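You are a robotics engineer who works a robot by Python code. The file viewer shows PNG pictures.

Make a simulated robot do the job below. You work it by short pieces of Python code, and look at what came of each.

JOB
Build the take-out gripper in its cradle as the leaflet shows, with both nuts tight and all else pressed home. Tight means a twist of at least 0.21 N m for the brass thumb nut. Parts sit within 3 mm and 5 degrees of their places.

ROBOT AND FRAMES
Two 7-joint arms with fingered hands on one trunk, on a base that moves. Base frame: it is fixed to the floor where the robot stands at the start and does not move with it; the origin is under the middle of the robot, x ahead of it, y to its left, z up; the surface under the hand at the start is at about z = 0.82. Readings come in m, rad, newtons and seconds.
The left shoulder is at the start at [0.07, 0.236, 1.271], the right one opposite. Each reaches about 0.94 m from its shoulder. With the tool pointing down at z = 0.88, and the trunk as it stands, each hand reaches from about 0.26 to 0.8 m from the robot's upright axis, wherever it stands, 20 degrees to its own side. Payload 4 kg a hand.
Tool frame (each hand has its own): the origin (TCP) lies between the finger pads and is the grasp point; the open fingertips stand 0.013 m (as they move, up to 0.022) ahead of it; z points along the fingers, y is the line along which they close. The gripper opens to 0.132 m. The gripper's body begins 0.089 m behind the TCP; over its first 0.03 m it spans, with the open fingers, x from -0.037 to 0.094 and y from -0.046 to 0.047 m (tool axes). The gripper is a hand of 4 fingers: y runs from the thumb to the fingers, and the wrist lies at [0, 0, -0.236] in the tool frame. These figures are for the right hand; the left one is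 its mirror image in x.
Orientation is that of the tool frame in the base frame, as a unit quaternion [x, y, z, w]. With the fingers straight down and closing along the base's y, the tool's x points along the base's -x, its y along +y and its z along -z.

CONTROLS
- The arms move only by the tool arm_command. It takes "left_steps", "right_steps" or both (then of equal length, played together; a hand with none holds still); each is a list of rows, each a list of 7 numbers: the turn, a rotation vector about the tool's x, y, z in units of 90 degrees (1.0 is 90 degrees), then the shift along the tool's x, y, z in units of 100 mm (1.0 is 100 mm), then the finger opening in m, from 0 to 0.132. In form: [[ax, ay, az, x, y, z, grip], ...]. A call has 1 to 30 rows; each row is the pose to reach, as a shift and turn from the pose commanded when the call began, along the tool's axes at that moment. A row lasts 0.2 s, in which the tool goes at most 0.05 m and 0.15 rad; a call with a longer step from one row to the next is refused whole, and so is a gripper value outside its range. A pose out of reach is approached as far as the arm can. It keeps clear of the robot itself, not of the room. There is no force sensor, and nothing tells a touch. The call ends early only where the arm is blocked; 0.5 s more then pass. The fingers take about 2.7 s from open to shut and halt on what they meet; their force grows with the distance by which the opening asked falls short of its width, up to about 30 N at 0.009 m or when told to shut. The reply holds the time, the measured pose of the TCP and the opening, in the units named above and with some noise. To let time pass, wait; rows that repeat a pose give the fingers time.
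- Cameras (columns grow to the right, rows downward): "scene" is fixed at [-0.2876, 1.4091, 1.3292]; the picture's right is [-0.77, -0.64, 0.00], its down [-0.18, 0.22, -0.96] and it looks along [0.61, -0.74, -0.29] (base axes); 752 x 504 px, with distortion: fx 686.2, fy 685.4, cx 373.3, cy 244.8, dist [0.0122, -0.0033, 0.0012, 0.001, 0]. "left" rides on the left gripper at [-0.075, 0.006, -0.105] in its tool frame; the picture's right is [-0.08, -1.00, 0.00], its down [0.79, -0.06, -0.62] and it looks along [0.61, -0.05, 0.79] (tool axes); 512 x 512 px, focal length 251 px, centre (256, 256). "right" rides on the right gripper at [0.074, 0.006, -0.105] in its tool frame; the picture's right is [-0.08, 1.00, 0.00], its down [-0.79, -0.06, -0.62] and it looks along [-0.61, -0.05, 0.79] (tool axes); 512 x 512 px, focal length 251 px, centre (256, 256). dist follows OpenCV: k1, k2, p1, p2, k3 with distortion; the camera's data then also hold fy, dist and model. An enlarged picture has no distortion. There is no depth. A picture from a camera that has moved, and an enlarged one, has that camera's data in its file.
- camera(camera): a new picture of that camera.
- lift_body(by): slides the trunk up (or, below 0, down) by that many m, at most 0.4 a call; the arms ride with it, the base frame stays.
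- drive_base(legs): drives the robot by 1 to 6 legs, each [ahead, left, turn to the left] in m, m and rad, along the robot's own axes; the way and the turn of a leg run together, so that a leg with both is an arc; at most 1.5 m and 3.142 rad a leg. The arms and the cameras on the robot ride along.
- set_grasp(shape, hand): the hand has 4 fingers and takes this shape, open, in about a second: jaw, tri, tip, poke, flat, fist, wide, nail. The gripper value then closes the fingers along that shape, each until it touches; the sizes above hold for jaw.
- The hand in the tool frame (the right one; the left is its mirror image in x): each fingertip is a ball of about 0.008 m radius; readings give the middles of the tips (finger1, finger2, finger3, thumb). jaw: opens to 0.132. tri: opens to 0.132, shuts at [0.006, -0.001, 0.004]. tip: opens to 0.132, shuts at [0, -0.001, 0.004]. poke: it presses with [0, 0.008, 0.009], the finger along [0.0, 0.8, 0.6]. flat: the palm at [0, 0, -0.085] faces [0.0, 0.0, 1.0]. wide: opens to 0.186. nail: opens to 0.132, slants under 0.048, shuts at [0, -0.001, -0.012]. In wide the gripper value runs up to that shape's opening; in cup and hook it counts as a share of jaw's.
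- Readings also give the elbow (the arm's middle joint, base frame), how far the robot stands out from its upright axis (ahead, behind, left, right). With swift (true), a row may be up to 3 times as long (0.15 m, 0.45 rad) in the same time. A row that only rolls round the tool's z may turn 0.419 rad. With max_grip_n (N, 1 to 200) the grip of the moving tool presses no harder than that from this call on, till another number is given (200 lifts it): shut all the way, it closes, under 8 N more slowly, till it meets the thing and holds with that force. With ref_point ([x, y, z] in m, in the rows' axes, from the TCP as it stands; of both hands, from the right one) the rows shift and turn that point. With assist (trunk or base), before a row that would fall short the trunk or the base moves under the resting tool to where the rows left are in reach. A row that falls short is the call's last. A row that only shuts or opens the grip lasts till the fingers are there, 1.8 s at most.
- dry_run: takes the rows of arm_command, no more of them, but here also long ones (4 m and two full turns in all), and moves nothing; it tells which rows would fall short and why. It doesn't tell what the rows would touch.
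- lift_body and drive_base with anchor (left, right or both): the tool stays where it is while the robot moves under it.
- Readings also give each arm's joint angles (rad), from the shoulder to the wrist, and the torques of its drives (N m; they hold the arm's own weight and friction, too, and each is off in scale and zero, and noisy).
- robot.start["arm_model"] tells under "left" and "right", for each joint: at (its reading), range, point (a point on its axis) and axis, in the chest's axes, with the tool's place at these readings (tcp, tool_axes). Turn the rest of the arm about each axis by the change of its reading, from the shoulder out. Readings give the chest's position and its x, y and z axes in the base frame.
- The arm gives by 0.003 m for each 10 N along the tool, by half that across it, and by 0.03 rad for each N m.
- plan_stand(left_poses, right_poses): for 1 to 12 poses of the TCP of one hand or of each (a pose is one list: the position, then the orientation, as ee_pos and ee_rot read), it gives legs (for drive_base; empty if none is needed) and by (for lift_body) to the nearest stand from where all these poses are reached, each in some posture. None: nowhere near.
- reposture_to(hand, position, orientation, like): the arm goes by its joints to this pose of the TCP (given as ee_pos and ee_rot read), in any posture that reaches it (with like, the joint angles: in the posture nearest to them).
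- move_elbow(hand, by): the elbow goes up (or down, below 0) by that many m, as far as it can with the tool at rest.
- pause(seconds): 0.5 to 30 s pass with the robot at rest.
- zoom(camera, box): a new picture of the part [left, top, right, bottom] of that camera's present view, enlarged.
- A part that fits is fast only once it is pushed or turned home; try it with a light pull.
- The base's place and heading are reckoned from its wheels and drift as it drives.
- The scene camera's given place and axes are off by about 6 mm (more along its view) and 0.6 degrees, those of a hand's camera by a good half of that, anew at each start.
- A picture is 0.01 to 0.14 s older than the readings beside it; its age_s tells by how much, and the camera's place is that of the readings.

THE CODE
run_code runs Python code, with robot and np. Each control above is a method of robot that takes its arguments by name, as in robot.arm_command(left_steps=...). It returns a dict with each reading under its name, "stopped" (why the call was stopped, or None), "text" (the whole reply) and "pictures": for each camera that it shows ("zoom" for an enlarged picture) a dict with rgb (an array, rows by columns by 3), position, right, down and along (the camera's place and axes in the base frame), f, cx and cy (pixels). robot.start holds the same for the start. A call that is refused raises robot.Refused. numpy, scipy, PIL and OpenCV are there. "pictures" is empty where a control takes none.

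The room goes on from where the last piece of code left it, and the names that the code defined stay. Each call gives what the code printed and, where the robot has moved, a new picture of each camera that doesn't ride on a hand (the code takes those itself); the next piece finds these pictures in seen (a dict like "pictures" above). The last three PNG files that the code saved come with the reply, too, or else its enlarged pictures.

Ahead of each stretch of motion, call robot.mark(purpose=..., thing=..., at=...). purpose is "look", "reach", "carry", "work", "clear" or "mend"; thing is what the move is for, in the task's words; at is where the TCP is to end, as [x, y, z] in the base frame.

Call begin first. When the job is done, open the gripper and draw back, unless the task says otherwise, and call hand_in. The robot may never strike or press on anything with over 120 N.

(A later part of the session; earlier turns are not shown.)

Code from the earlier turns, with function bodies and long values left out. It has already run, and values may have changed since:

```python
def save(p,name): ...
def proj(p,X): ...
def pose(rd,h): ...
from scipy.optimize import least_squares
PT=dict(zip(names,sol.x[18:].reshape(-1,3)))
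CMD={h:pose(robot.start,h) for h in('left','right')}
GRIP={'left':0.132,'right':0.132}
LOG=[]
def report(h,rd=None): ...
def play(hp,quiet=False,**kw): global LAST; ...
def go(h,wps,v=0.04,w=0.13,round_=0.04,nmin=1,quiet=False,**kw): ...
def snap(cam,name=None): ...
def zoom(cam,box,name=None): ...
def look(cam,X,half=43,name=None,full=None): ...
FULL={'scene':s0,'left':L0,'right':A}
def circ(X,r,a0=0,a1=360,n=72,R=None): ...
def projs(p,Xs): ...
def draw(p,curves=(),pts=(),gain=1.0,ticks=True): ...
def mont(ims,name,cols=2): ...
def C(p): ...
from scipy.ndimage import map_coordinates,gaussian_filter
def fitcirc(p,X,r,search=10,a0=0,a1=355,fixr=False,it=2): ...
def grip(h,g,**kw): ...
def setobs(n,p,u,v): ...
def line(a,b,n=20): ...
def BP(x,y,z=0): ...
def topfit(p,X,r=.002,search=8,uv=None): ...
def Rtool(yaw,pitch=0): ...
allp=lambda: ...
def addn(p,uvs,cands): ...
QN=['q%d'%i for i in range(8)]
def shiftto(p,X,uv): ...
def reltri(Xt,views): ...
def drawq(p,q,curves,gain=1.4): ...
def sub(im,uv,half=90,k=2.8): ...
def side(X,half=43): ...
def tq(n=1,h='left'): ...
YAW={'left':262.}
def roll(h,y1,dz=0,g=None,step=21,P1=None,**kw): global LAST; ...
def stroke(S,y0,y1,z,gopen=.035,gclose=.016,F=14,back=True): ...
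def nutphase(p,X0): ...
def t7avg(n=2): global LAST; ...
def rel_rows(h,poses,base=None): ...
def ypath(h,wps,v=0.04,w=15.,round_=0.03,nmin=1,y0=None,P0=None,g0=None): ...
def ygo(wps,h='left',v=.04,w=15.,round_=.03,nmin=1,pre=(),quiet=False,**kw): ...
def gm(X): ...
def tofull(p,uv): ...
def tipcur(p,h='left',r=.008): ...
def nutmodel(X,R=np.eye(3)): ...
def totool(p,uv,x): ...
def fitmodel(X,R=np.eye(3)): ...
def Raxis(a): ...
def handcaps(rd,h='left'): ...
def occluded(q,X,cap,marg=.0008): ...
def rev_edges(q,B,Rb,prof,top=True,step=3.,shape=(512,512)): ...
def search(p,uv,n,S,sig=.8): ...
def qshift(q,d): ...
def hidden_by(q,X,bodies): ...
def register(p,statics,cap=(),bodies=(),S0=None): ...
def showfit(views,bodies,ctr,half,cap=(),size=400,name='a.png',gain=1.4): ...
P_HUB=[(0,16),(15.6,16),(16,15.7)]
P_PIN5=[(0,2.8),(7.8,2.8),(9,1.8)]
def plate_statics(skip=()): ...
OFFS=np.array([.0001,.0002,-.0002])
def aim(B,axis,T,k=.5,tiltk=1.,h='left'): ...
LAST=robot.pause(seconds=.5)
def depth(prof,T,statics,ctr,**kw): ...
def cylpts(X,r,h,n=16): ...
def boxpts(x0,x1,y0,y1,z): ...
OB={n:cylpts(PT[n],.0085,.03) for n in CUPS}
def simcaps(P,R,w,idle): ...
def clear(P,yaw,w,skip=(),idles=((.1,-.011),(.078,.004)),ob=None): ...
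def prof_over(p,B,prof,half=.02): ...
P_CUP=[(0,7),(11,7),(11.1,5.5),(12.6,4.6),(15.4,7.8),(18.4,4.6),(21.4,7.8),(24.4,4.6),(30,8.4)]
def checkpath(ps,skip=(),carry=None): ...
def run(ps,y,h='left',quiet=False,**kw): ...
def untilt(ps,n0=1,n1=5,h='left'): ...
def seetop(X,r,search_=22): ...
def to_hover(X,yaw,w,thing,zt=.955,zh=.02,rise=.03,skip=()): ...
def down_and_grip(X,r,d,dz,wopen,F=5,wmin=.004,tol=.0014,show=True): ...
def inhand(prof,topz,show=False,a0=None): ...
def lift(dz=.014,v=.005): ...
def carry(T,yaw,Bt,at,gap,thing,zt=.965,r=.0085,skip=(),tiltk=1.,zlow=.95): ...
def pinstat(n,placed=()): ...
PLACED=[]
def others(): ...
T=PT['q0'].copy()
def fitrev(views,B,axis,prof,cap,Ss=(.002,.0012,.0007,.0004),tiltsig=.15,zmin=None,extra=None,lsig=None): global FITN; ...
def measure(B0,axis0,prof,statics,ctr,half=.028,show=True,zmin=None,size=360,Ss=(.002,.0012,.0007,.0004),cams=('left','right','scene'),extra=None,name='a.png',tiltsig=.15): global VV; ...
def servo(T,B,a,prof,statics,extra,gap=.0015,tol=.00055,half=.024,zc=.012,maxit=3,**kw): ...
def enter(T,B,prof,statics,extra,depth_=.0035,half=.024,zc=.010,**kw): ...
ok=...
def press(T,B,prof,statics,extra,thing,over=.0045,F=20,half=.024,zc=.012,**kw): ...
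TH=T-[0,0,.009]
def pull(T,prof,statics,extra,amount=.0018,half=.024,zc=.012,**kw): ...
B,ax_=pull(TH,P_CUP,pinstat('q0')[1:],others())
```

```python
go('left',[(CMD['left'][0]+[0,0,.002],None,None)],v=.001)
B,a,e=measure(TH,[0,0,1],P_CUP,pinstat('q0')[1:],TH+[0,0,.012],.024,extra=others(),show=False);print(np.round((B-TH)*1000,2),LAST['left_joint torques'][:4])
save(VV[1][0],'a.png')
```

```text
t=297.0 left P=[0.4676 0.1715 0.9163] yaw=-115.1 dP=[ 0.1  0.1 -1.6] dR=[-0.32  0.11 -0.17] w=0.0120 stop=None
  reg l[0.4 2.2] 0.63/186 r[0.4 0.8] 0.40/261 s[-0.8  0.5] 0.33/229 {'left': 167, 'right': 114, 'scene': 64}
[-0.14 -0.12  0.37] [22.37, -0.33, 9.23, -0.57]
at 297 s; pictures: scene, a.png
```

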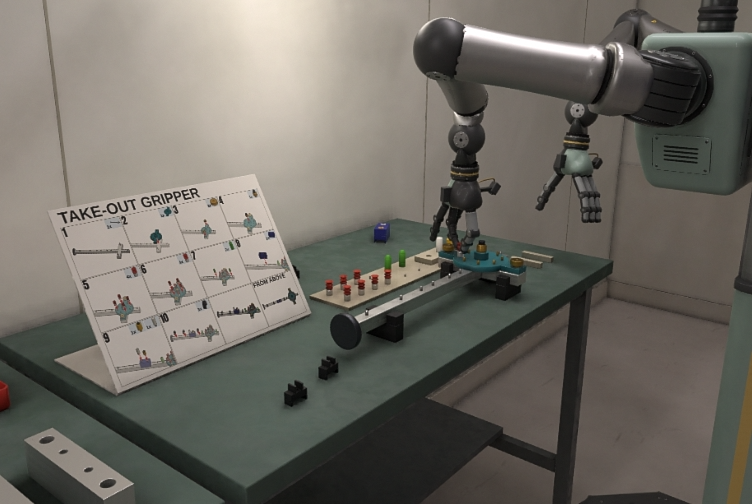

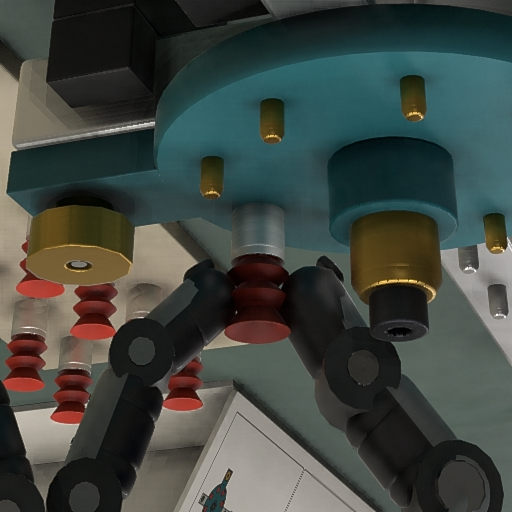

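```python
def release(thing,w=.022):
    robot.mark(purpose='clear',thing=thing,at=[float(v) for v in CMD['left'][0]+[0,0,.04]])
    play({'left':[(CMD['left'][0]+[0,0,-.001],CMD['left'][1],w)]*3},quiet=True);print('open',LAST['left_gripper_width'])
def placed_cup(n):
    PLACED.append(n);OB['c'+n]=cylpts(PT[n]+[0,0,.0215],.0085,.03)
def cupstat(n,with_pin=True):
    s=[(PT[n]-[0,0,.009],P_PIN5)] if with_pin else []
    return s+[(PT['hubS']-[0,0,.016],P_HUB)]+[(PT[m]-[0,0,.009],P_PIN5) for m in QN if m!=n and m not in PLACED]+[(PT[m]-[0,0,.00865],P_CUP) for m in PLACED]
def register(p,statics,cap=(),bodies=(),S0=None):
    q=C(p);d=np.zeros(2);rng=np.linalg.norm(statics[0][0]-q['position']);pxm=q['f']/rng
    Xs=[];Ns=[]
    for B,prof in statics:
        u=proj(q,B)
        if not(-60<u[0]<p['rgb'].shape[1]+60 and -60<u[1]<p['rgb'].shape[0]+60): continue
        X,N=rev_edges(q,B,np.eye(3),prof);ok=X[:,2]>.0015+prof[0][0]/1000;X=X+B
        ok&=~occluded(q,X,cap)&~hidden_by(q,X,[b for b in bodies if np.linalg.norm((b[0]-B)[:2])>.001 or b[2] is not prof]);Xs.append(X[ok]);Ns.append(N[ok])
    X,N=np.concatenate(Xs),np.concatenate(Ns);uv=projs(q,X);H,W=p['rgb'].shape[:2]
    m=(uv[:,0]>4)&(uv[:,0]<W-4)&(uv[:,1]>4)&(uv[:,1]<H-4);X,N,uv=X[m],N[m],uv[m]
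    if 'sm' not in p: p['sm']=gaussian_filter(np.sqrt(p['rgb'].astype(np.float32)/255),(.8,.8,0))
    G=[np.gradient(gaussian_filter(p['sm'][...,k],max(.5,pxm*.00012))) for k in range(3)];Rg=(S0 or .0025)*pxm;best=(-1,0,0)
    c0=np.array({'left':[0,.0012],'right':[.0003,.0005],'scene':[-.0008,.0005]}[p['cam']])*pxm
    for du in np.linspace(-Rg,Rg,21)+c0[0]:
        for dv in np.linspace(-Rg,Rg,21)+c0[1]:
            j=np.clip((uv[:,0]+du).astype(int),0,W-1);i=np.clip((uv[:,1]+dv).astype(int),0,H-1)
            s=np.minimum(np.sqrt(sum((g[1][i,j]*N[:,0]+g[0][i,j]*N[:,1])**2 for g in G)),.03).sum()
            if s>best[0]: best=(s,du,dv)
    d=np.array(best[1:])/pxm
    for S in(max(2.5,.0005*pxm),max(2,.0003*pxm)):
        qq=qshift(q,d);uv=projs(qq,X);o,w=search(p,uv,N,S);tgt=uv+o[:,None]*N
        s=least_squares(lambda x:((projs(qshift(q,x),X)-tgt)*N).sum(1)*w,d,loss='cauchy',f_scale=1.,x_scale=1e-3);d=s.x
    return qshift(q,d),d,float(np.median(np.abs(s.fun[w>.3]))),int((w>.3).sum())
def cup_fetch(cn,ypick,n,yplace):
    global B,ax_,T
    if not to_hover(PT[cn],ypick,.028,'red suction cup',zt=.96): return False
    d,rr,e,p,Y=seetop(PT[cn],.0084);print('hover',np.round(CMD['left'][1].T@d*1000,1),round(rr*1000,2),round(e,3))
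    if e>.12 or np.linalg.norm(d[:2])>.005: save(draw(p,[circ(Y,rr)]),'a.png');return False
    if not down_and_grip(PT[cn],.0084,d,-.0012,.026,wmin=.009,show=False): return False
    OB.pop(cn)
    if lift()<.009: return False
    Bt,at,e=inhand(P_CUP,.002,True);T=PT[n].copy()
    if e>.6 or abs(at[2])<.99: return False
    if not carry(T,yplace,Bt,at,.0045,'red suction cup',skip=[n]): return False
    B,ax_,e=measure(T+[0,0,.0045],[0,0,1],P_CUP,cupstat(n),T+[0,0,.012],.024,extra=others());print(' over pin',np.round((B-T)*1000,2),np.round(np.degrees(ax_[:2]),1),e)
    return e<.6
release('red suction cup');placed_cup('q0')
print(cup_fetch('cupa',250,'q6',250))
```

```text
open 0.023
path (np.float64(12.4), 'cupa:F', 10)
t=301.1 left P=[0.5853 0.2766 0.8782] yaw=-110.0 dP=[-0.5  0.2  0.5] dR=[-0.25 -0.04 -0.04] w=0.0267 stop=None
hover [ 0.4 -0.1 20.7] 8.38 0.018
top in tool [ 0.6  0.9 -2.8] 8.4 0.021
t=303.7 left P=[0.5853 0.2758 0.8551] yaw=-110.0 dP=[-0.3 -1.  -1. ] dR=[-0.25 -0.04 -0.04] w=0.0127 stop=None
[-0.0001  0.0154  0.0043 -0.0007 -0.015   0.0028]
in hand: foot [ 0.8 -0.2 27.7] tilt [-0.7  2.6] 0.12
path (np.float64(13.5), 'plate:part', 14)
t=308.6 left P=[0.4407 0.1087 0.9289] yaw=-109.9 dP=[-0.6 -0.9 -0.7] dR=[-0.02 -0.03  0.12] w=0.0120 stop=None
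  reg l[-1.3  1.4] 0.50/200 r[0.3 0.6] 0.41/274 s[-0.8  0.3] 0.42/332 {'left': 190, 'right': 139, 'scene': 41}
 over pin [-1.65 -2.51  4.07] [ 0.1 -0.1] 0.22
True
at 309 s; pictures: scene, b.png, a.png
```

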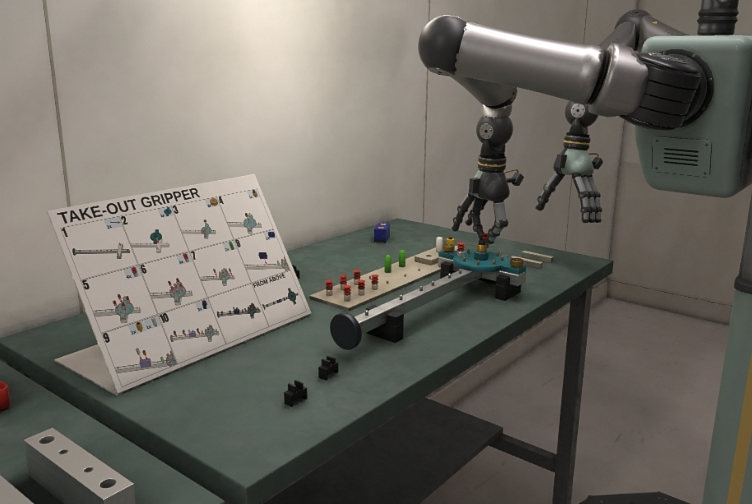

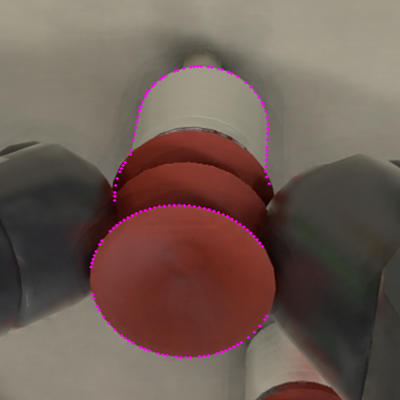

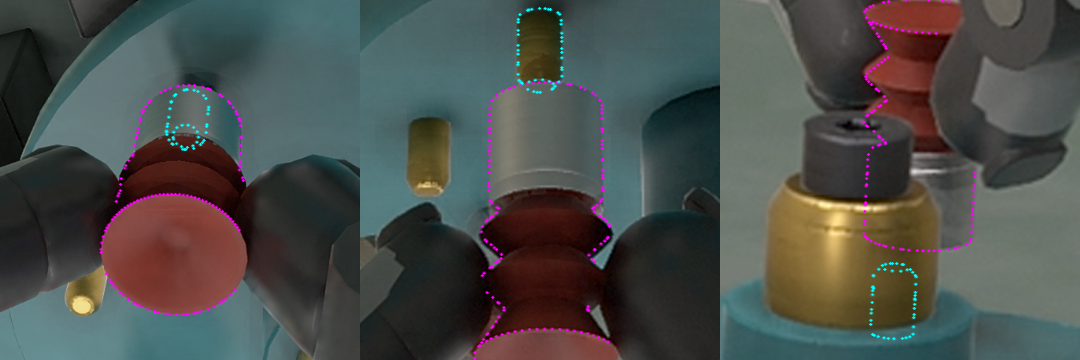

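```python
def seat(T,TH,B,a,prof,st,st_home,extra,thing,tol=.0007,F=20,over=.005,half=.024,zc=.012,**kw):
    B,a,ok=servo(T,B,a,prof,st,extra,tol=tol,half=half,zc=zc,**kw)
    if not ok: showfit(VV,[(B,Raxis(a),prof)],T+[0,0,zc],half,handcaps(LAST));return B,a,'not centred'
    B,a,ok=enter(T,B,prof,st,extra,half=half,zc=zc,**kw)
    if not ok: return B,a,'not entered'
    B,a=press(TH,B,prof,st_home,extra,thing,over=over,F=F,half=half,zc=zc,show=False,**kw)
    if B[2]-TH[2]>.0008: showfit(VV,[(B,Raxis(a),prof)],TH+[0,0,zc],half,handcaps(LAST));return B,a,'not home'
    B,a=pull(TH,prof,st_home,extra,amount=.003,half=half,zc=zc,**kw)
    return B,a,'home' if B[2]-TH[2]<.0008 else 'came up'
def cup_seat(n):
    global B,ax_
    B,ax_,s=seat(PT[n].copy(),PT[n]-[0,0,.00865],B,ax_,P_CUP,cupstat(n),cupstat(n,False),others(),'red suction cup');print(s);return s=='home'
cup_seat('q6')
```

```text
reg l[-0.6  1.2] 0.46/203 r[0.4 0.6] 0.39/285 s[-0.8  0.3] 0.38/333 {'left': 192, 'right': 144, 'scene': 24}
 at gap [1.61 0.65 1.82] [ 0.1 -0.1] 0.21
  reg l[-0.5  1.1] 0.54/201 r[0.3 0.6] 0.44/271 s[-0.8  0.3] 0.41/333 {'left': 194, 'right': 141, 'scene': 23}
 at gap [-0.59  0.75  1.53] [ 0.1 -0.3] 0.23
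  reg l[-0.9  1.5] 0.37/190 r[0.4 0.6] 0.40/274 s[-0.8  0.3] 0.36/333 {'left': 187, 'right': 140, 'scene': 23}
 at gap [0.41 0.09 1.55] [ 0.1 -0. ] 0.22
  reg l[-0.4  1.4] 0.52/216 r[0.4 0.6] 0.49/258 s[-0.8  0.4] 0.46/333 {'left': 185, 'right': 136, 'scene': 24}
 entered [-0.01  0.42 -1.27] [-1.6 -1.5] 0.21
t=312.7 left P=[0.4412 0.1108 0.9231] yaw=-109.9 dP=[-0.7 -0.2  1.2] dR=[-0.02 -0.03  0.12] w=0.0120 stop=None
not entered
at 313 s; pictures: scene, a.png
```

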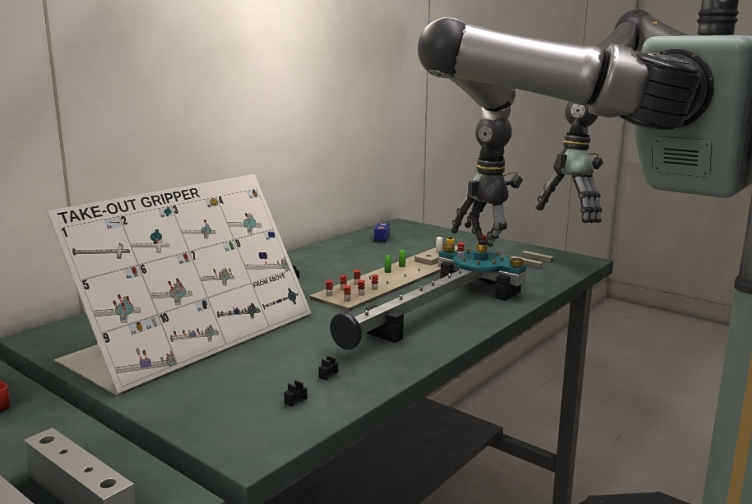

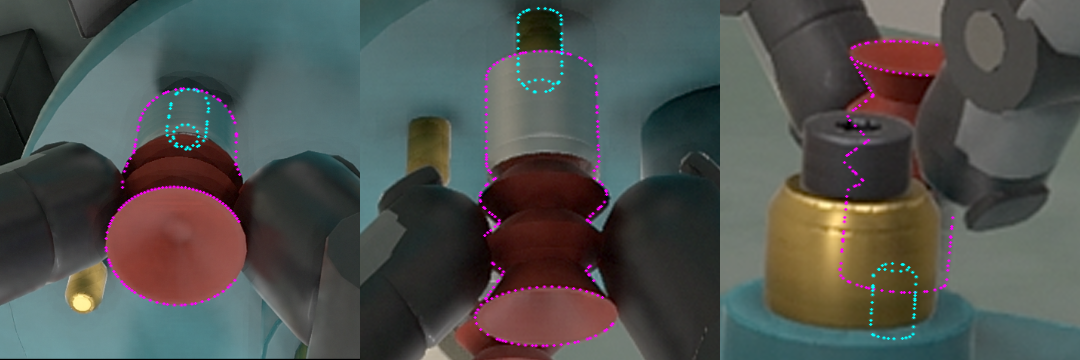

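```python
def nudge(T,B,a,prof,st,extra,hgrip=.025,dz=.0015,rad=.0005,half=.024,zc=.010,**kw):
    d=-(B-T+a*hgrip);d[2]=0;P0=CMD['left'][0].copy();R=CMD['left'][1];ps=[]
    for k in range(1,8):
        s=min(1,k/3);an=k*2*np.pi/5;rr=rad*(k<6)
        ps.append((P0+d*s*.9+[rr*np.cos(an),rr*np.sin(an),-dz*k/7],R,GRIP['left']))
    play({'left':ps})
    B,a,e=measure(T-[0,0,.003],[0,0,1],prof,st,T+[0,0,zc],half,extra=extra,Ss=(.003,.0018,.001,.0005),**kw);print(' nudged',np.round((B-T)*1000,2),np.round(np.degrees(a[:2]),1),e)
    return B,a,(B[2]-T[2]<-.0025 and np.degrees(np.linalg.norm(a[:2]))<4)
B,ax_,ok=nudge(PT['q6'],B,ax_,P_CUP,cupstat('q6'),others());print(ok)
```

```text
t=314.2 left P=[0.4428 0.1116 0.9207] yaw=-109.9 dP=[0.3 0.4 0.3] dR=[-0.02 -0.03  0.05] w=0.0120 stop=None
  reg l[0.1 1.6] 0.70/203 r[0.3 0.5] 0.48/259 s[-0.8  0.3] 0.43/334 {'left': 192, 'right': 137, 'scene': 10}
 nudged [ 0.43  0.46 -4.38] [ 0.3 -1.6] 0.21
True
at 314 s; pictures: scene, a.png
```

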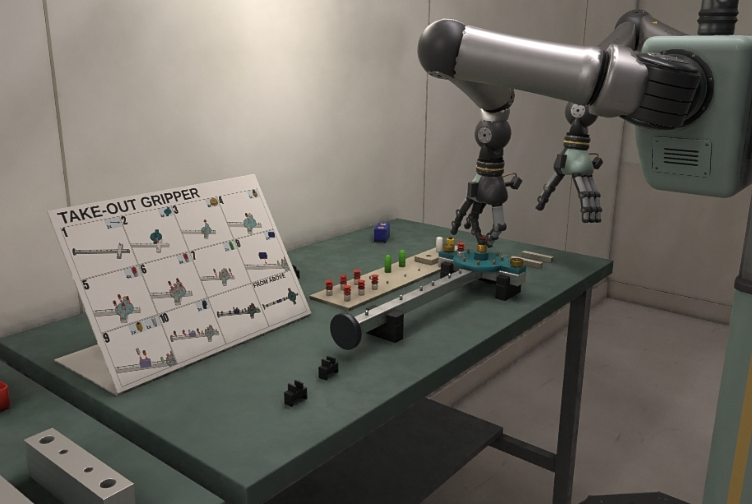

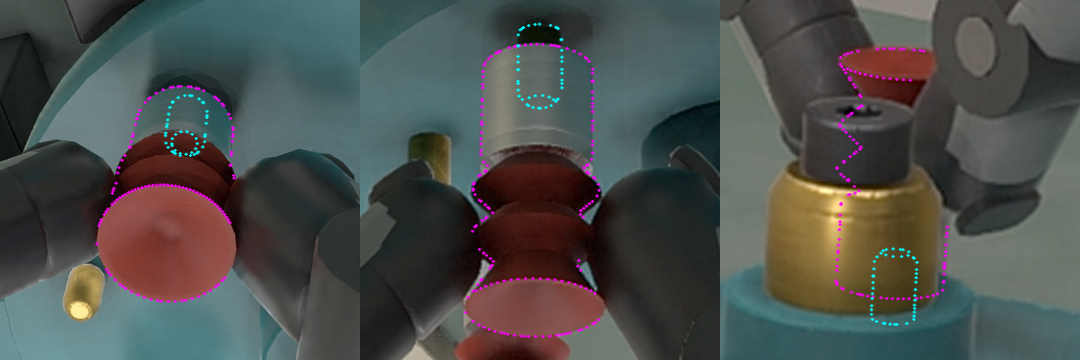

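```python
def servo(T,B,a,prof,statics,extra,gap=.0015,tol=.00055,half=.024,zc=.012,maxit=3,**kw):
    for it in range(maxit):
        tk=1. if np.degrees(np.linalg.norm(a[:2]))>1.2 else 0.
        P,R=aim(B,a,T+[0,0,gap],k=0,tiltk=tk);d=P-CMD['left'][0];e=(T-B)[:2]
        # the arm tends to run a little past small corrections
        d[:2]-=np.sign(e)*np.minimum(np.abs(e)*.4,[.0007,.0004])
        if it and B[2]-T[2]>.0008: d[2]=0
        go('left',[(CMD['left'][0]+d,R,None)],v=.0015,w=.03,nmin=3,quiet=True)
        B,a,e=measure(T+[0,0,gap],[0,0,1],prof,statics,T+[0,0,zc],half,extra=extra,show=False,**kw);print(' at gap',np.round((B-T)*1000,2),np.round(np.degrees(a[:2]),1),e)
        if np.linalg.norm((B-T)[:2])<tol and np.degrees(np.linalg.norm(a[:2]))<2: return B,a,True
    return B,a,False
def enter(T,B,prof,statics,extra,depth_=.0035,half=.024,zc=.010,**kw):
    d=(T-B)*.3;d[2]=T[2]-depth_-B[2]
    go('left',[(CMD['left'][0]+d,None,None)],v=.0013,quiet=True)
    B,a,e=measure(T-[0,0,depth_*.7],[0,0,1],prof,statics,T+[0,0,zc],half,extra=extra,Ss=(.003,.0018,.001,.0005),**kw);print(' entered',np.round((B-T)*1000,2),np.round(np.degrees(a[:2]),1),e);report('left')
    return B,a,(B[2]-T[2]<-.0022 and np.degrees(np.linalg.norm(a[:2]))<4)
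def finish(TH,B,prof,st_home,extra,thing,F=20,over=.005,half=.024,zc=.012,**kw):
    B,a=press(TH,B,prof,st_home,extra,thing,over=over,F=F,half=half,zc=zc,show=False,**kw)
    if B[2]-TH[2]>.0008: showfit(VV,[(B,Raxis(a),prof)],TH+[0,0,zc],half,handcaps(LAST));return B,a,'not home'
    B,a=pull(TH,prof,st_home,extra,amount=.003,half=half,zc=zc,**kw)
    return B,a,'home' if B[2]-TH[2]<.0008 else 'came up'
def seat(T,TH,B,a,prof,st,st_home,extra,thing,tol=.0007,F=20,over=.005,half=.024,zc=.012,hgrip=.025,**kw):
    B,a,ok=servo(T,B,a,prof,st,extra,tol=tol,half=half,zc=zc,**kw)
    if not ok: showfit(VV,[(B,Raxis(a),prof)],T+[0,0,zc],half,handcaps(LAST));return B,a,'not centred'
    B,a,ok=enter(T,B,prof,st,extra,half=half,zc=zc,**kw)
    if not ok and B[2]-T[2]<-.0005 and np.linalg.norm((B-T)[:2])<.0009 and np.degrees(np.linalg.norm(a[:2]))<4: B,a,ok=nudge(T,B,a,prof,st,extra,hgrip=hgrip,half=half,zc=zc,**kw)
    if not ok: return B,a,'not entered'
    return finish(TH,B,prof,st_home,extra,thing,F,over,half,zc,**kw)
B,ax_,s=finish(PT['q6']-[0,0,.00865],B,P_CUP,cupstat('q6',False),others(),'red suction cup');print(s)
```

```text
t=316.0 left P=[0.443  0.1122 0.9151] yaw=-109.9 dP=[0.5 1.  3.9] dR=[-0.02 -0.03  0.05] w=0.0119 stop=None
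  reg l[0.3 1.3] 0.67/193 r[0.4 0.9] 0.47/267 s[-0.8  0.3] 0.37/347 {'left': 177, 'right': 119}
 pressed [ 0.3   0.6  -0.32] [ 0.2 -0.5] 0.22 tq [17.99, -0.77, 5.98, -1.63]
t=317.3 left P=[0.4431 0.1113 0.9167] yaw=-109.8 dP=[ 0.6  0.1 -1.9] dR=[-0.09  0.07  0.21] w=0.0114 stop=None
  reg l[-0.8  1.2] 0.72/192 r[-0.3  0.6] 0.39/269 s[-0.8  0.3] 0.38/349 {'left': 167, 'right': 123}
 pulled [ 0.27  0.73 -0.34] [ 0.1 -0.5] 0.21 tq [22.33, -0.76, 9.73, -1.0]
home
at 317 s; pictures: scene, a.png
```

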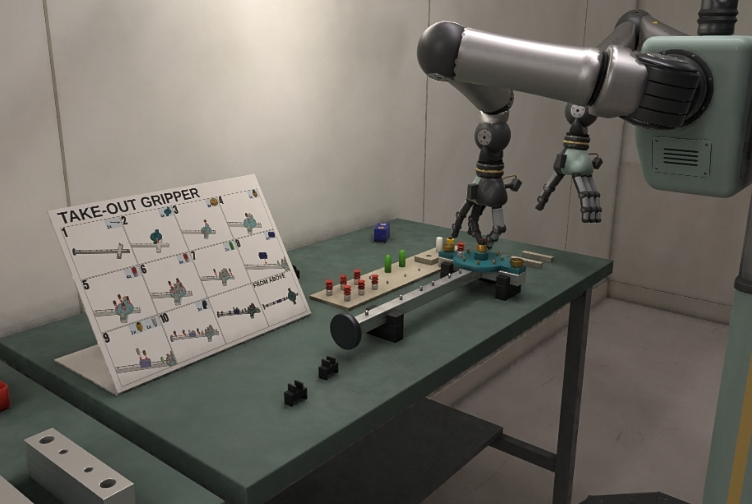

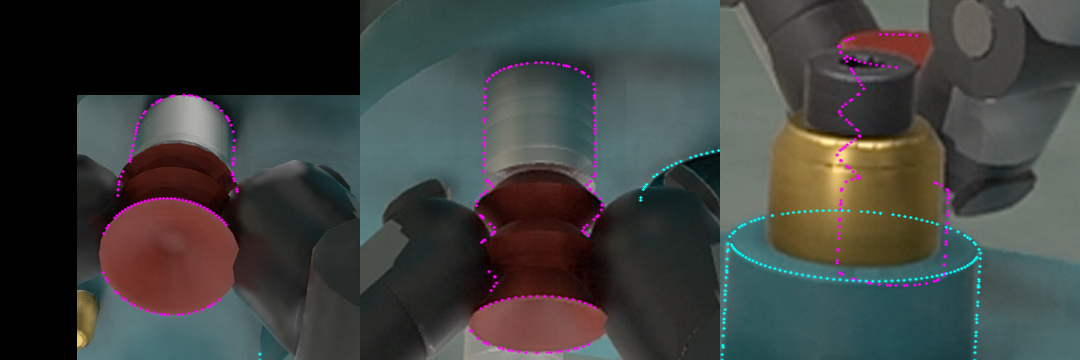

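```python
def measure(B0,axis0,prof,statics,ctr,half=.028,show=True,zmin=None,size=330,Ss=(.002,.0012,.0007,.0004),cams=('left','right','scene'),extra=None,name='a.png',tiltsig=.15):
    FULL['right']=snap('right');FULL['left']=snap('left');cap=handcaps(LAST);V=[];lsig=[.0003,.0003,.0004];info=[]
    for c in cams:
        if c=='left':
            us=np.array([proj(C(FULL['left']),x) for x in(B0-[0,0,.012],B0+[0,0,prof[-1][0]/1000])]);u=us.mean(0);hf=max(45,abs(us[0,1]-us[1,1])/2+24);p=zoom('left',[u[0]-hf,u[1]-hf,u[0]+hf,u[1]+hf]);pr=zoom('left',[130,85,370,325])
        else: pr=p=look(c,ctr,43 if c=='right' else 42)
        try: q,d,e,n=register(pr,statics,cap,[(B0,np.eye(3),prof)]+list(extra or []))
        except Exception as ex: d,e,n=np.zeros(2),9,0
        good=n>=25 and e<.9 and np.linalg.norm(d)<.0038;info.append(f"{c[0]}{np.round(d*1000,1)}{'' if good else ' WEAK %.2f/%d'%(e,n)}")
        if c=='left' and good: lsig=[.0001,.0001,.0003]
        if good or c=='left': V.append((p,qshift(C(p),d if good else [0,0])))
    B,a,e=fitrev(V,B0,axis0,prof,cap,Ss=Ss,zmin=zmin,extra=extra,tiltsig=tiltsig,lsig=lsig)
    global VV;VV=V;print('  reg',' '.join(info),list(FITN.values()),end='')
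    if show: showfit(V,[(B,Raxis(a),prof)]+[(b,np.eye(3),pr) for b,pr in statics[:1] if np.linalg.norm((b-B)[:2])<.01],ctr,half,cap,size,name)
    return B,a,e
release('red suction cup');placed_cup('q6')
print(cup_fetch('cupa2',60,'q4',62))
```

```text
open 0.0224
path (np.float64(12.4), 'cupa2:F', 18)
t=324.2 left P=[0.5871 0.3205 0.8768] yaw=60.0 dP=[ 1.2 -1.  -0.9] dR=[ 0.16 -0.04  0.  ] w=0.0275 stop=None
hover [-0.3  1.  18.7] 8.44 0.019
top in tool [-2.9 -0.4 -0.3] 8.3 0.016
t=328.0 left P=[0.5872 0.3231 0.8573] yaw=60.0 dP=[ 0.2 -0.6 -0.2] dR=[0. 0. 0.] w=0.0112 stop=None
[ 0.      0.0134  0.0058 -0.0008 -0.016   0.0035]
in hand: foot [ 2.1 -1.6 29.4] tilt [-0.5  1.4] 0.11
path (np.float64(13.2), 'fitting:part', 9)
t=333.1 left P=[0.3839 0.1346 0.9319] yaw=61.9 dP=[ 0.2 -1.6  0.6] dR=[-0.03 -0.14 -0.15] w=0.0106 stop=None
  reg l[ 1.7 -1.4] r[-0.3  0.7] s[-0.8  0.1] [80, 144, 46] over pin [-1.45 -0.59  4.08] [1.2 2.3] 0.42
True
at 333 s; pictures: scene, b.png, a.png
```

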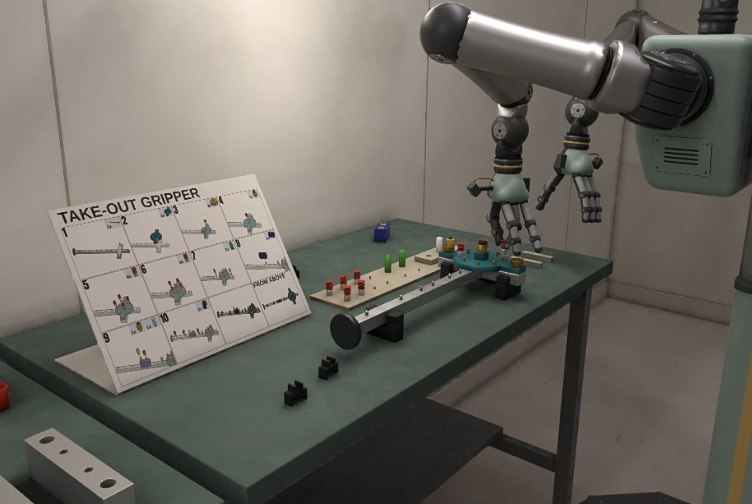

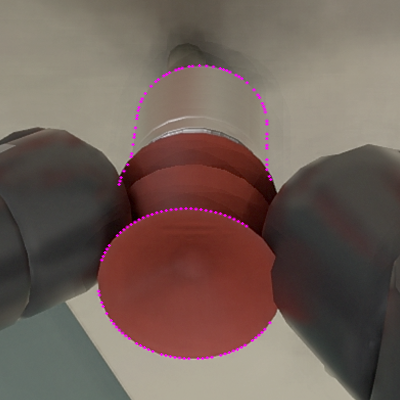

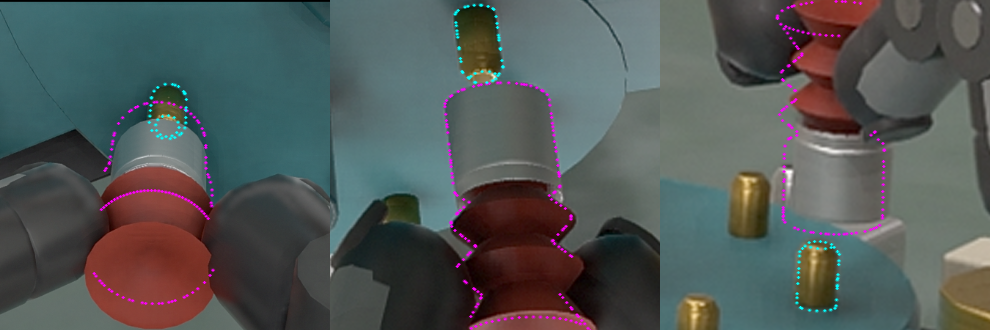

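```python
for rd in LOG[-6:]: print(rd['t'],rd['left_ee_pos'],rd['chest position'])
HELD={}
def measure(B0,axis0,prof,statics,ctr,half=.028,show=True,zmin=None,size=330,Ss=(.0012,.0007,.0004),cams=('left','right','scene'),extra=None,name='a.png',tiltsig=.15):
    FULL['right']=snap('right');FULL['left']=snap('left');cap=handcaps(LAST);V=[];lsig=[.0003,.0003,.0004];info=[];H=prof[-1][0]/1000
    P,Rm=pose(LAST,'left')
    if 'Bt' in HELD: B0=P+Rm@HELD['Bt'];axis0=Rm@HELD['at']
    for c in cams:
        if c=='left':
            us=np.array([proj(C(FULL['left']),x) for x in(B0-[0,0,.012],B0+[0,0,H])]);u=us.mean(0);hf=max(45,abs(us[0,1]-us[1,1])/2+24);p=zoom('left',[u[0]-hf,u[1]-hf,u[0]+hf,u[1]+hf]);pr=zoom('left',[130,85,370,325])
            if 'Bt' in HELD:
                B0,axis0,e=fitrev([(p,C(p))],B0,axis0,prof,cap,Ss=(.002,.001,.0005),zmin=zmin,tiltsig=.08)
                HELD['Bt'],HELD['at']=Rm.T@(B0-P),Rm.T@axis0
        else: pr=p=look(c,ctr,43 if c=='right' else 42)
        try: q,d,e,n=register(pr,statics,cap,[(B0,np.eye(3),prof)]+list(extra or []))
        except Exception as ex: d,e,n=np.zeros(2),9,0
        good=n>=25 and e<.9 and np.linalg.norm(d)<.0038;info.append(f"{c[0]}{np.round(d*1000,1)}{'' if good else ' WEAK %.2f/%d'%(e,n)}")
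        qq=qshift(C(p),d if good else [0,0])
        if c=='left' and good:
            lsig=[.0001,.0001,.0003]
            if 'Bt' in HELD: B0=B0+qq['position']-C(p)['position']
        if good or c=='left': V.append((p,qq))
    B,a,e=fitrev(V,B0,axis0,prof,cap,Ss=(.0016,.0011,.0007,.0004),zmin=zmin,extra=extra,tiltsig=tiltsig,lsig=lsig)
    global VV;VV=V;print('  reg',' '.join(info),list(FITN.values()),np.round((B-B0)*1000,1),end='')
    if show: showfit(V,[(B,Raxis(a),prof)]+[(b,np.eye(3),pr) for b,pr in statics[:1] if np.linalg.norm((b-B)[:2])<.01],ctr,half,cap,size,name)
    return B,a,e
_inhand=inhand
def inhand(prof,topz,show=False):
    Bt,at,e=_inhand(prof,topz,show);HELD['Bt'],HELD['at']=Bt,at;return Bt,at,e
inhand(P_CUP,.001)
T=PT['q4'].copy()
B,ax_,e=measure(T+[0,0,.0045],[0,0,1],P_CUP,cupstat('q4'),T+[0,0,.012],.024,extra=others());print(' over pin',np.round((B-T)*1000,2),np.round(np.degrees(ax_[:2]),1),e)
```

```text
324.2 [0.5871, 0.3205, 0.8768] [0.0047, 0.0007, 1.2639]
325.7 [0.585, 0.3207, 0.8568] [0.0048, 0.0007, 1.2639]
326.5 [0.5873, 0.3232, 0.8574] [0.0047, 0.0008, 1.2639]
328.0 [0.5872, 0.3231, 0.8573] [0.0047, 0.0008, 1.2639]
329.5 [0.5871, 0.3232, 0.8711] [0.0048, 0.0007, 1.2639]
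333.1 [0.3839, 0.1346, 0.9319] [0.0044, -0.0013, 1.2657]
in hand: foot [ 2.  -1.7 29.6] tilt [-0.3  1.6] 0.12
  reg l[ 1.7 -1.4] r[-0.3  0.6] s[-0.8  0. ] [170, 171, 75] [ 0.1 -0.3 -0.9] over pin [-1.61 -2.32  5.04] [-0.5 -0.3] 0.23
at 333 s; pictures: a.png
```

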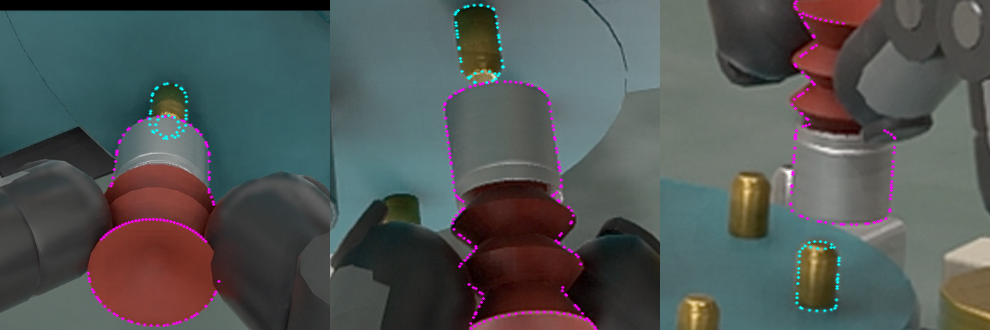

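```python
cup_seat('q4')
```

```text
reg l[ 0.4 -2.1] r[-0.2  0.7] s[-0.8  0. ] [174, 157, 83] [ 0.1 -0.5 -0.6] at gap [-0.09  0.81  0.01] [-0.4 -0.2] 0.24
  reg l[-0.7 -1.2] r[-0.2  0.8] s[-0.8  0. ] [177, 162, 80] [-0.2 -0.5 -1.5] at gap [-0.08 -0.31  1.26] [-0.6 -0.3] 0.25
  reg l[0.6 0.7] r[-0.2  0.7] s[-0.8  0.2] [169, 152, 75] [0.  0.3 0.6] entered [ 0.07  0.13 -2.98] [-0.3  1.4] 0.24
t=337.6 left P=[0.3847 0.1381 0.9246] yaw=61.9 dP=[-0.   0.4  0.1] dR=[-0.13 -0.2  -0.15] w=0.0106 stop=None
t=339.2 left P=[0.3865 0.1373 0.9165] yaw=62.0 dP=[ 1.8 -0.4  2.7] dR=[ 0.03 -0.24  0.  ] w=0.0121 stop=None
  reg l[ 2.  -1.2] r[ 0.3 -0. ] s[-0.8  0. ] [155, 153, 71] [ 0.  -0.4 -0.9] pressed [ 0.14 -0.26  0.  ] [-0.1  0.3] 0.28 tq [14.71, -1.63, 4.84, 0.32]
t=340.4 left P=[0.3856 0.138  0.9183] yaw=61.9 dP=[ 0.9  0.3 -1.7] dR=[-0.15  0.06 -0.15] w=0.0113 stop=None
  reg l[ 1.  -1.6] r[-1.2  0.2] s[-0.8  0. ] [154, 149, 74] [-0.  -0.2 -0.6] pulled [ 0.2  -0.15  0.09] [-0.1  0.4] 0.27 tq [20.73, 0.04, 7.78, 0.01]
home
at 340 s; pictures: scene, a.png
```

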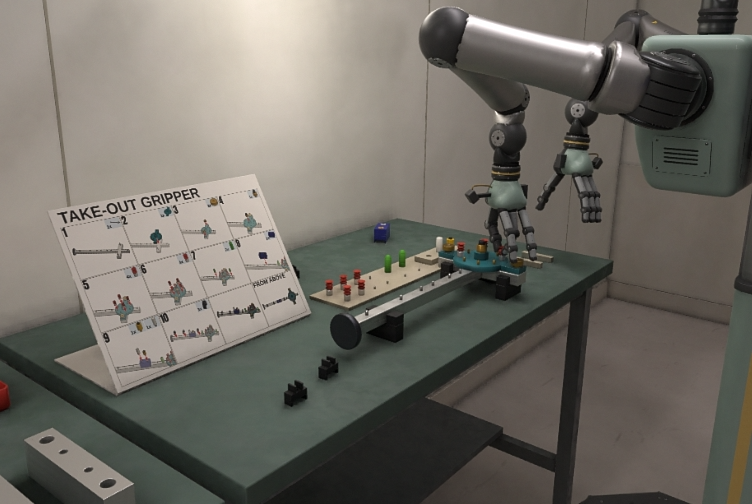

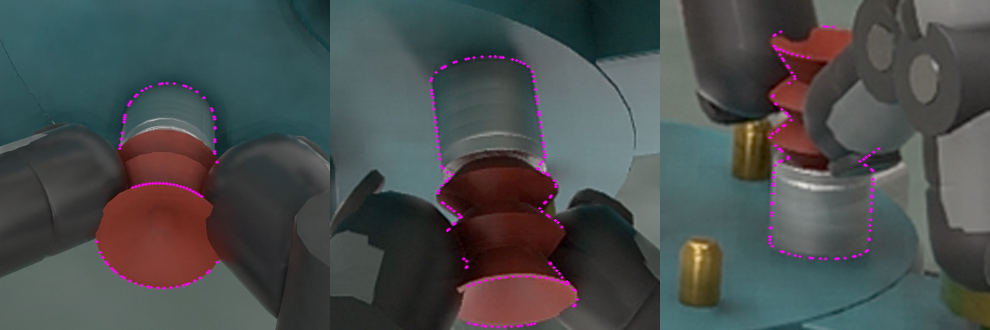

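```python
def seetop(X,r,search_=22,kk=.9):
    FULL['left']=snap('left');p=look('left',X);Y,rr,e=fitcirc(p,X,r,search_,it=3)
    o=C(p)['position'];k=1+kk*np.clip(r/rr-1,-.02,.02);Y2=o+(Y-o)*k
    P,Rm=pose(LAST,'left');return Y2-P,rr,e,p,Y
def down_and_grip(X,r,d,dz,wopen,F=5,wmin=.004,tol=.0017,show=True,kk=.9):
    dP=pose(LAST,'left')[0]-CMD['left'][0]-OFFS
    Pg=CMD['left'][0]+.3*dP+d+[0,0,dz];y=YAW['left']
    ygo([(Pg+[0,0,.008],y,wopen),(Pg,y,wopen)],v=[.008,.004],quiet=True)
    d,rr,e,p,Y=seetop(X,r,kk=kk);dt=CMD['left'][1].T@d;print('top in tool',np.round(dt*1000,1),round(rr*1000,2),round(e,3))
    if e>.15 or abs(dt[0])>.004 or abs(dt[1])>.004: print('NOT GRIPPED');save(draw(p,[circ(Y,rr)]),'a.png');return False
    if abs(dt[0])>tol or abs(dt[1])>.0022: ygo([(CMD['left'][0]+[d[0]*.5,d[1]*.5,0],y,wopen)],v=.001,quiet=True)
    grip('left',0.0,max_grip_n=F,quiet=True);print('gripped',LAST['left_gripper_width'])
    if show: mont([draw(p,[circ(Y,rr)]),look('left',X)],'a.png')
    return LAST['left_gripper_width']>wmin
BIAS=np.array([.001,.0015,0])
def cup_fetch(cn,ypick,n,yplace):
    global B,ax_,T
    HELD.clear()
    if not to_hover(PT[cn],ypick,.028,'red suction cup',zt=.96): return False
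    d,rr,e,p,Y=seetop(PT[cn],.00839);print('hover',np.round(CMD['left'][1].T@d*1000,1),round(rr*1000,2),round(e,3))
    if e>.12 or np.linalg.norm(d[:2])>.005: save(draw(p,[circ(Y,rr)]),'a.png');return False
    if not down_and_grip(PT[cn],.00839,d,-.0018,.026,wmin=.009,show=False): return False
    OB.pop(cn)
    if lift()<.009: return False
    Bt,at,e=inhand(P_CUP,.002);T=PT[n].copy()
    if e>.6 or abs(at[2])<.99: save(FULL['left'],'a.png');return False
    if not carry(T+BIAS,yplace,Bt,at,.0045,'red suction cup',skip=[n]): return False
    B,ax_,e=measure(T+[0,0,.0045],[0,0,1],P_CUP,cupstat(n),T+[0,0,.012],.024,extra=others());print(' over pin',np.round((B-T)*1000,2),np.round(np.degrees(ax_[:2]),1),e)
    return e<.6
release('red suction cup');placed_cup('q4')
print(cup_fetch('cupb2',80,'q2',70))
```

```text
open 0.0221
path (np.float64(12.5), 'cupb2:F', 14)
t=345.4 left P=[0.6362 0.3224 0.8762] yaw=80.2 dP=[ 0.3  1.1 -1.5] dR=[-0.16  0.01  0.18] w=0.0274 stop=None
hover [ 0.4 -0.  18.2] 8.41 0.02
top in tool [ 0.6 -1.  -0.3] 8.31 0.017
gripped 0.0135
in hand: foot [ 0.8 -1.  29. ] tilt [-0.3  3. ] 0.12
path (np.float64(13.5), 'plate:part', 14)
t=353.0 left P=[0.4108 0.1952 0.9298] yaw=70.2 dP=[ 1.   0.4 -1. ] dR=[0.25 0.18 0.21] w=0.0130 stop=None
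  reg l[ 1.8 -0.8] r[-1.2  0.2] s[-0.8  0.1] [185, 134, 92] [ 0.   0.1 -0.1] over pin [0.47 1.78 4.73] [-0.  -0.3] 0.17
True
at 353 s; pictures: scene, a.png
```

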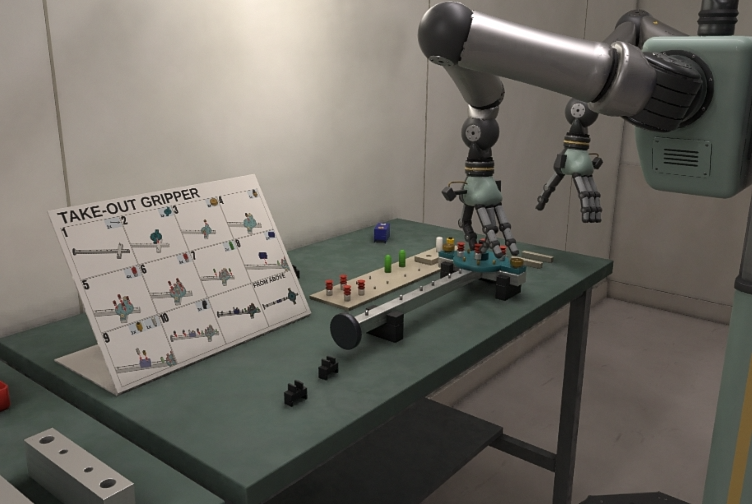

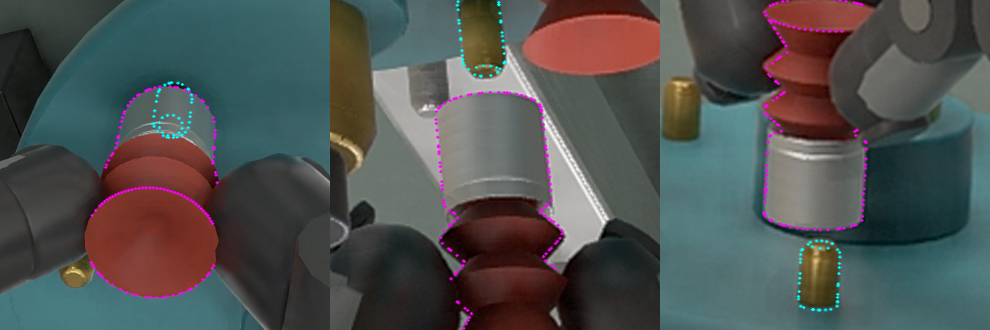

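```python
cup_seat('q2')
```

```text
reg l[ 1.  -1.3] r[-1.2  0.2] s[-0.8  0.1] [189, 125, 87] [-0.1  0.2  0.3] at gap [0.35 0.9  1.63] [-0.  -0.2] 0.24
  reg l[ 0.9 -0. ] r[-1.2  0.2] s[-0.8  0.1] [130, 97, 77] [-0.1  0.2  0.6] at gap [-0.63 -0.25  1.69] [3.5 6.6] 0.32
  reg l[ 1.8 -0.4] r[-1.2  0.2] s[-0.8  0. ] [135, 36, 77] [-0.3 -0.4 -1. ] at gap [ 1.57  2.92 15.5 ] [1.  1.9] 0.44
not centred
at 357 s; pictures: scene, a.png
```

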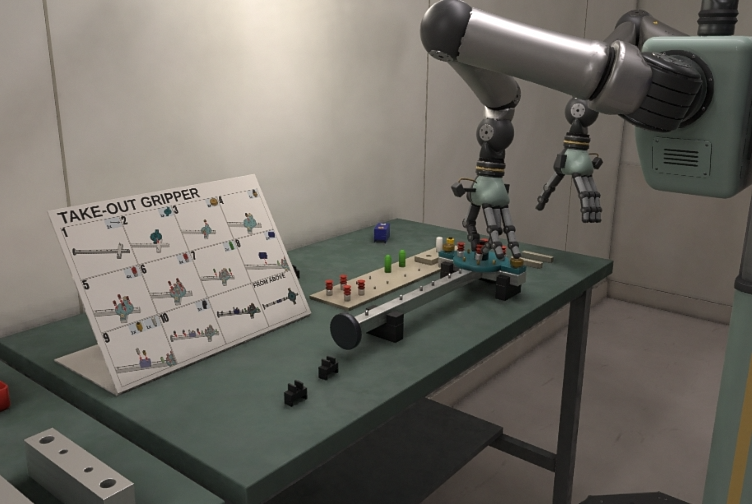

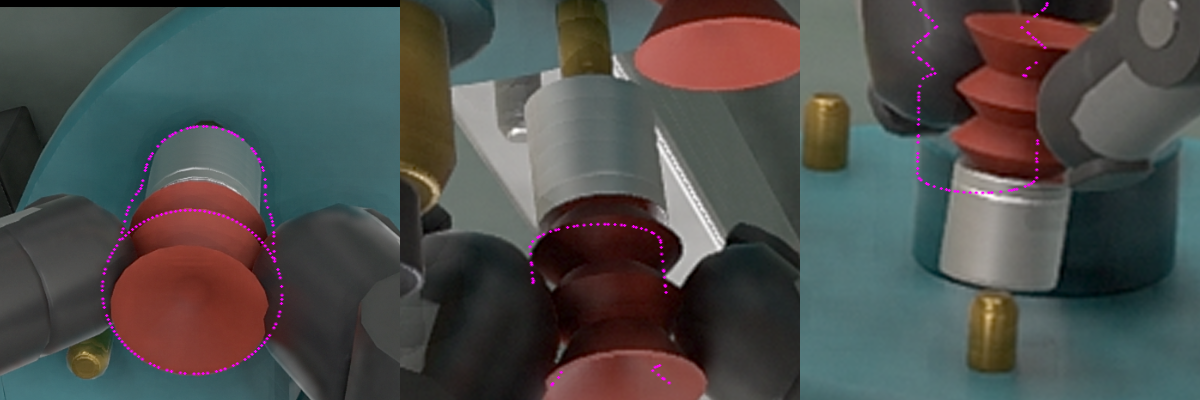

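```python
def track(p,prof,cap,zmin=None):
    P,Rm=pose(LAST,'left');B0=P+Rm@HELD['Bt'];a0=Rm@HELD['at'];H=prof[-1][0]/1000;c=[]
    def score(B,a):
        q=C(p);Rb=Raxis(a);X,N=rev_edges(q,B,Rb,prof);Xw=X@Rb.T+B;ok=~occluded(q,Xw,cap,-.0005)
        o,w=search(p,projs(q,Xw[ok]),N[ok],4);return float(np.mean(w*(np.abs(o)<1.5)))
    B,a,e=fitrev([(p,C(p))],B0,a0,prof,cap,Ss=(.0007,.0004),zmin=zmin,tiltsig=.08);c.append((score(B,a),B,a))
    if c[0][0]<.55:
        Y,rr,e=fitcirc(p,B0+a0*H,prof[-1][1]/1000,25,it=3,fixr=True)
        for ax in(a0,np.array([0,0,1.])):
            B,a,e=fitrev([(p,C(p))],Y-ax*H,ax,prof,cap,Ss=(.0012,.0007,.0004),zmin=zmin,tiltsig=.08);c.append((score(B,a),B,a))
    s,B,a=max(c,key=lambda t:t[0]);HELD['Bt'],HELD['at'],HELD['s']=Rm.T@(B-P),Rm.T@a,s
    return B,a
def measure(B0,axis0,prof,statics,ctr,half=.028,show=True,zmin=None,size=330,Ss=None,cams=('left','right','scene'),extra=None,name='a.png',tiltsig=.15):
    FULL['right']=snap('right');FULL['left']=snap('left');cap=handcaps(LAST);V=[];lsig=[.0003,.0003,.0004];info=[];H=prof[-1][0]/1000
    P,Rm=pose(LAST,'left')
    if 'Bt' in HELD: B0=P+Rm@HELD['Bt'];axis0=Rm@HELD['at']
    for c in cams:
        if c=='left':
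            us=np.array([proj(C(FULL['left']),x) for x in(B0-[0,0,.012],B0+[0,0,H])]);u=us.mean(0);hf=max(45,abs(us[0,1]-us[1,1])/2+24);p=zoom('left',[u[0]-hf,u[1]-hf,u[0]+hf,u[1]+hf]);pr=zoom('left',[130,85,370,325])
            if 'Bt' in HELD: B0,axis0=track(p,prof,cap,zmin)
        else: pr=p=look(c,ctr,43 if c=='right' else 42)
        try: q,d,e,n=register(pr,statics,cap,[(B0,np.eye(3),prof)]+list(extra or []))
        except Exception as ex: d,e,n=np.zeros(2),9,0
        good=n>=25 and e<.9 and np.linalg.norm(d)<.0038;info.append(f"{c[0]}{np.round(d*1000,1)}{'' if good else ' WEAK %.2f/%d'%(e,n)}")
        qq=qshift(C(p),d if good else [0,0])
        if c=='left' and good:
            lsig=[.0001,.0001,.0003]
            if 'Bt' in HELD: B0=B0+qq['position']-C(p)['position']
        if good or c=='left': V.append((p,qq))
    # side views first find the height and offset, the hand camera's picture riding along
    S=[v for v in V if v[0]['cam']!='left'];Bi=B0
    if S and 'Bt' in HELD:
        Bi,_,_=fitrev(S,B0,axis0,prof,cap,Ss=(.0016,.001),zmin=zmin,extra=extra,tiltsig=1e9,fixtilt=True)
    B,a,e=fitrev(V,Bi,axis0,prof,cap,Ss=(.0008,.0005,.0004),zmin=zmin,extra=extra,tiltsig=tiltsig,lsig=lsig,dep0=Bi-B0)
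    global VV;VV=V;print('  reg',' '.join(info),list(FITN.values()),np.round((B-B0)*1000,1),'s%.2f'%HELD.get('s',0),end='')
    if show: showfit(V,[(B,Raxis(a),prof)]+[(b,np.eye(3),pr) for b,pr in statics[:1] if np.linalg.norm((b-B)[:2])<.01],ctr,half,cap,size,name)
    return B,a,e
def fitrev(views,B,axis,prof,cap,Ss=(.002,.0012,.0007,.0004),tiltsig=.15,zmin=None,extra=None,lsig=None,dep0=None,fixtilt=False):
    B=np.array(B,float);B0=B.copy();t=np.array(axis[:2])/axis[2];t0=t.copy();dep=np.zeros(3)
    for p,q in views:
        if p['cam']=='left' and dep0 is not None: dep=np.array([q['right']@dep0,q['down']@dep0,q['along']@dep0])
    def mv(p,q,dp):
        if p['cam']!='left' or lsig is None: return q
        q=dict(q);q['position']=q['position']+q['right']*dp[0]+q['down']*dp[1]+q['along']*dp[2];return q
    sg=np.array(lsig if lsig is not None else [1e-4]*3);global FITN
    for S in Ss:
        Rb=Raxis([*t,1]);data=[]
        for p,q0 in views:
            q=mv(p,q0,dep);X,N=rev_edges(q,B,Rb,prof);Xw=X@Rb.T+B;ok=~occluded(q,Xw,cap,.0003 if p['cam']!='left' else -.0005)
            if zmin is not None: ok&=Xw[:,2]>zmin
            if extra: ok&=~hidden_by(q,Xw,extra)
            X,N,Xw=X[ok],N[ok],Xw[ok]
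            if len(X)<3: continue
            pxm=q['f']/np.linalg.norm(B-q['position']);uv=projs(q,Xw);o,w=search(p,uv,N,max(2,S*pxm));data.append((p,q0,X,N,uv+o[:,None]*N,w,pxm))
        if not data: FITN={};return B,np.array([*t,1])/np.linalg.norm([*t,1]),9
        fs=max(1,S*1500)
        def f(x):
            Rb=Raxis([x[3]*50,x[4]*50,1]);r=np.concatenate([((projs(mv(p,q,x[5:]),X@Rb.T+x[:3])-tg)*N).sum(1)*w/max(1,pxm*.00015) for p,q,X,N,tg,w,pxm in data])
            r=np.sign(r)*fs*np.sqrt(np.log1p((r/fs)**2))
            return np.concatenate([r,(x[3:5]*50-t0)/1e-4 if fixtilt else (x[3:5]*50-t0)/tiltsig,(x[:3]-B0)/(.0004 if fixtilt else .004),x[5:]/sg])
        s=least_squares(f,np.r_[B,t/50,dep],x_scale=1e-3);B=s.x[:3];t=s.x[3:5]*50;dep=s.x[5:]
    FITN={d[0]['cam']:int((d[5]>.3).sum()) for d in data}
    for i,(p,q) in enumerate(views): views[i]=(p,mv(p,q,dep))
    return B,np.array([*t,1])/np.linalg.norm([*t,1]),round(float(np.median(np.abs(s.fun[np.abs(s.fun)>1e-9]))),2)
a=np.array([np.radians(.3),np.radians(3.0),-1]);a[0]*=-1;HELD['Bt']=np.array([.0008,-.001,.029]);HELD['at']=a/np.linalg.norm(a)
T=PT['q2'].copy()
B,ax_,e=measure(T+[0,0,.0015],[0,0,1],P_CUP,cupstat('q2'),T+[0,0,.012],.024,extra=others());print(' over pin',np.round((B-T)*1000,2),np.round(np.degrees(ax_[:2]),1),e,HELD)
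```

```text
reg l[ 1.8 -0.4] r[-1.2  0.2] s[-0.8  0. ] [184, 119, 88] [-0.1 -0.3 -0.7] s0.88 over pin [ 0.15 -0.72  2.52] [-2.7 -6.8] 0.24 {'Bt': array([-0.0003, -0.0009,  0.0287]), 'at': array([-0.009 ,  0.0428, -0.999 ]), 's': 0.8840002417564392}
at 357 s; pictures: a.png
```

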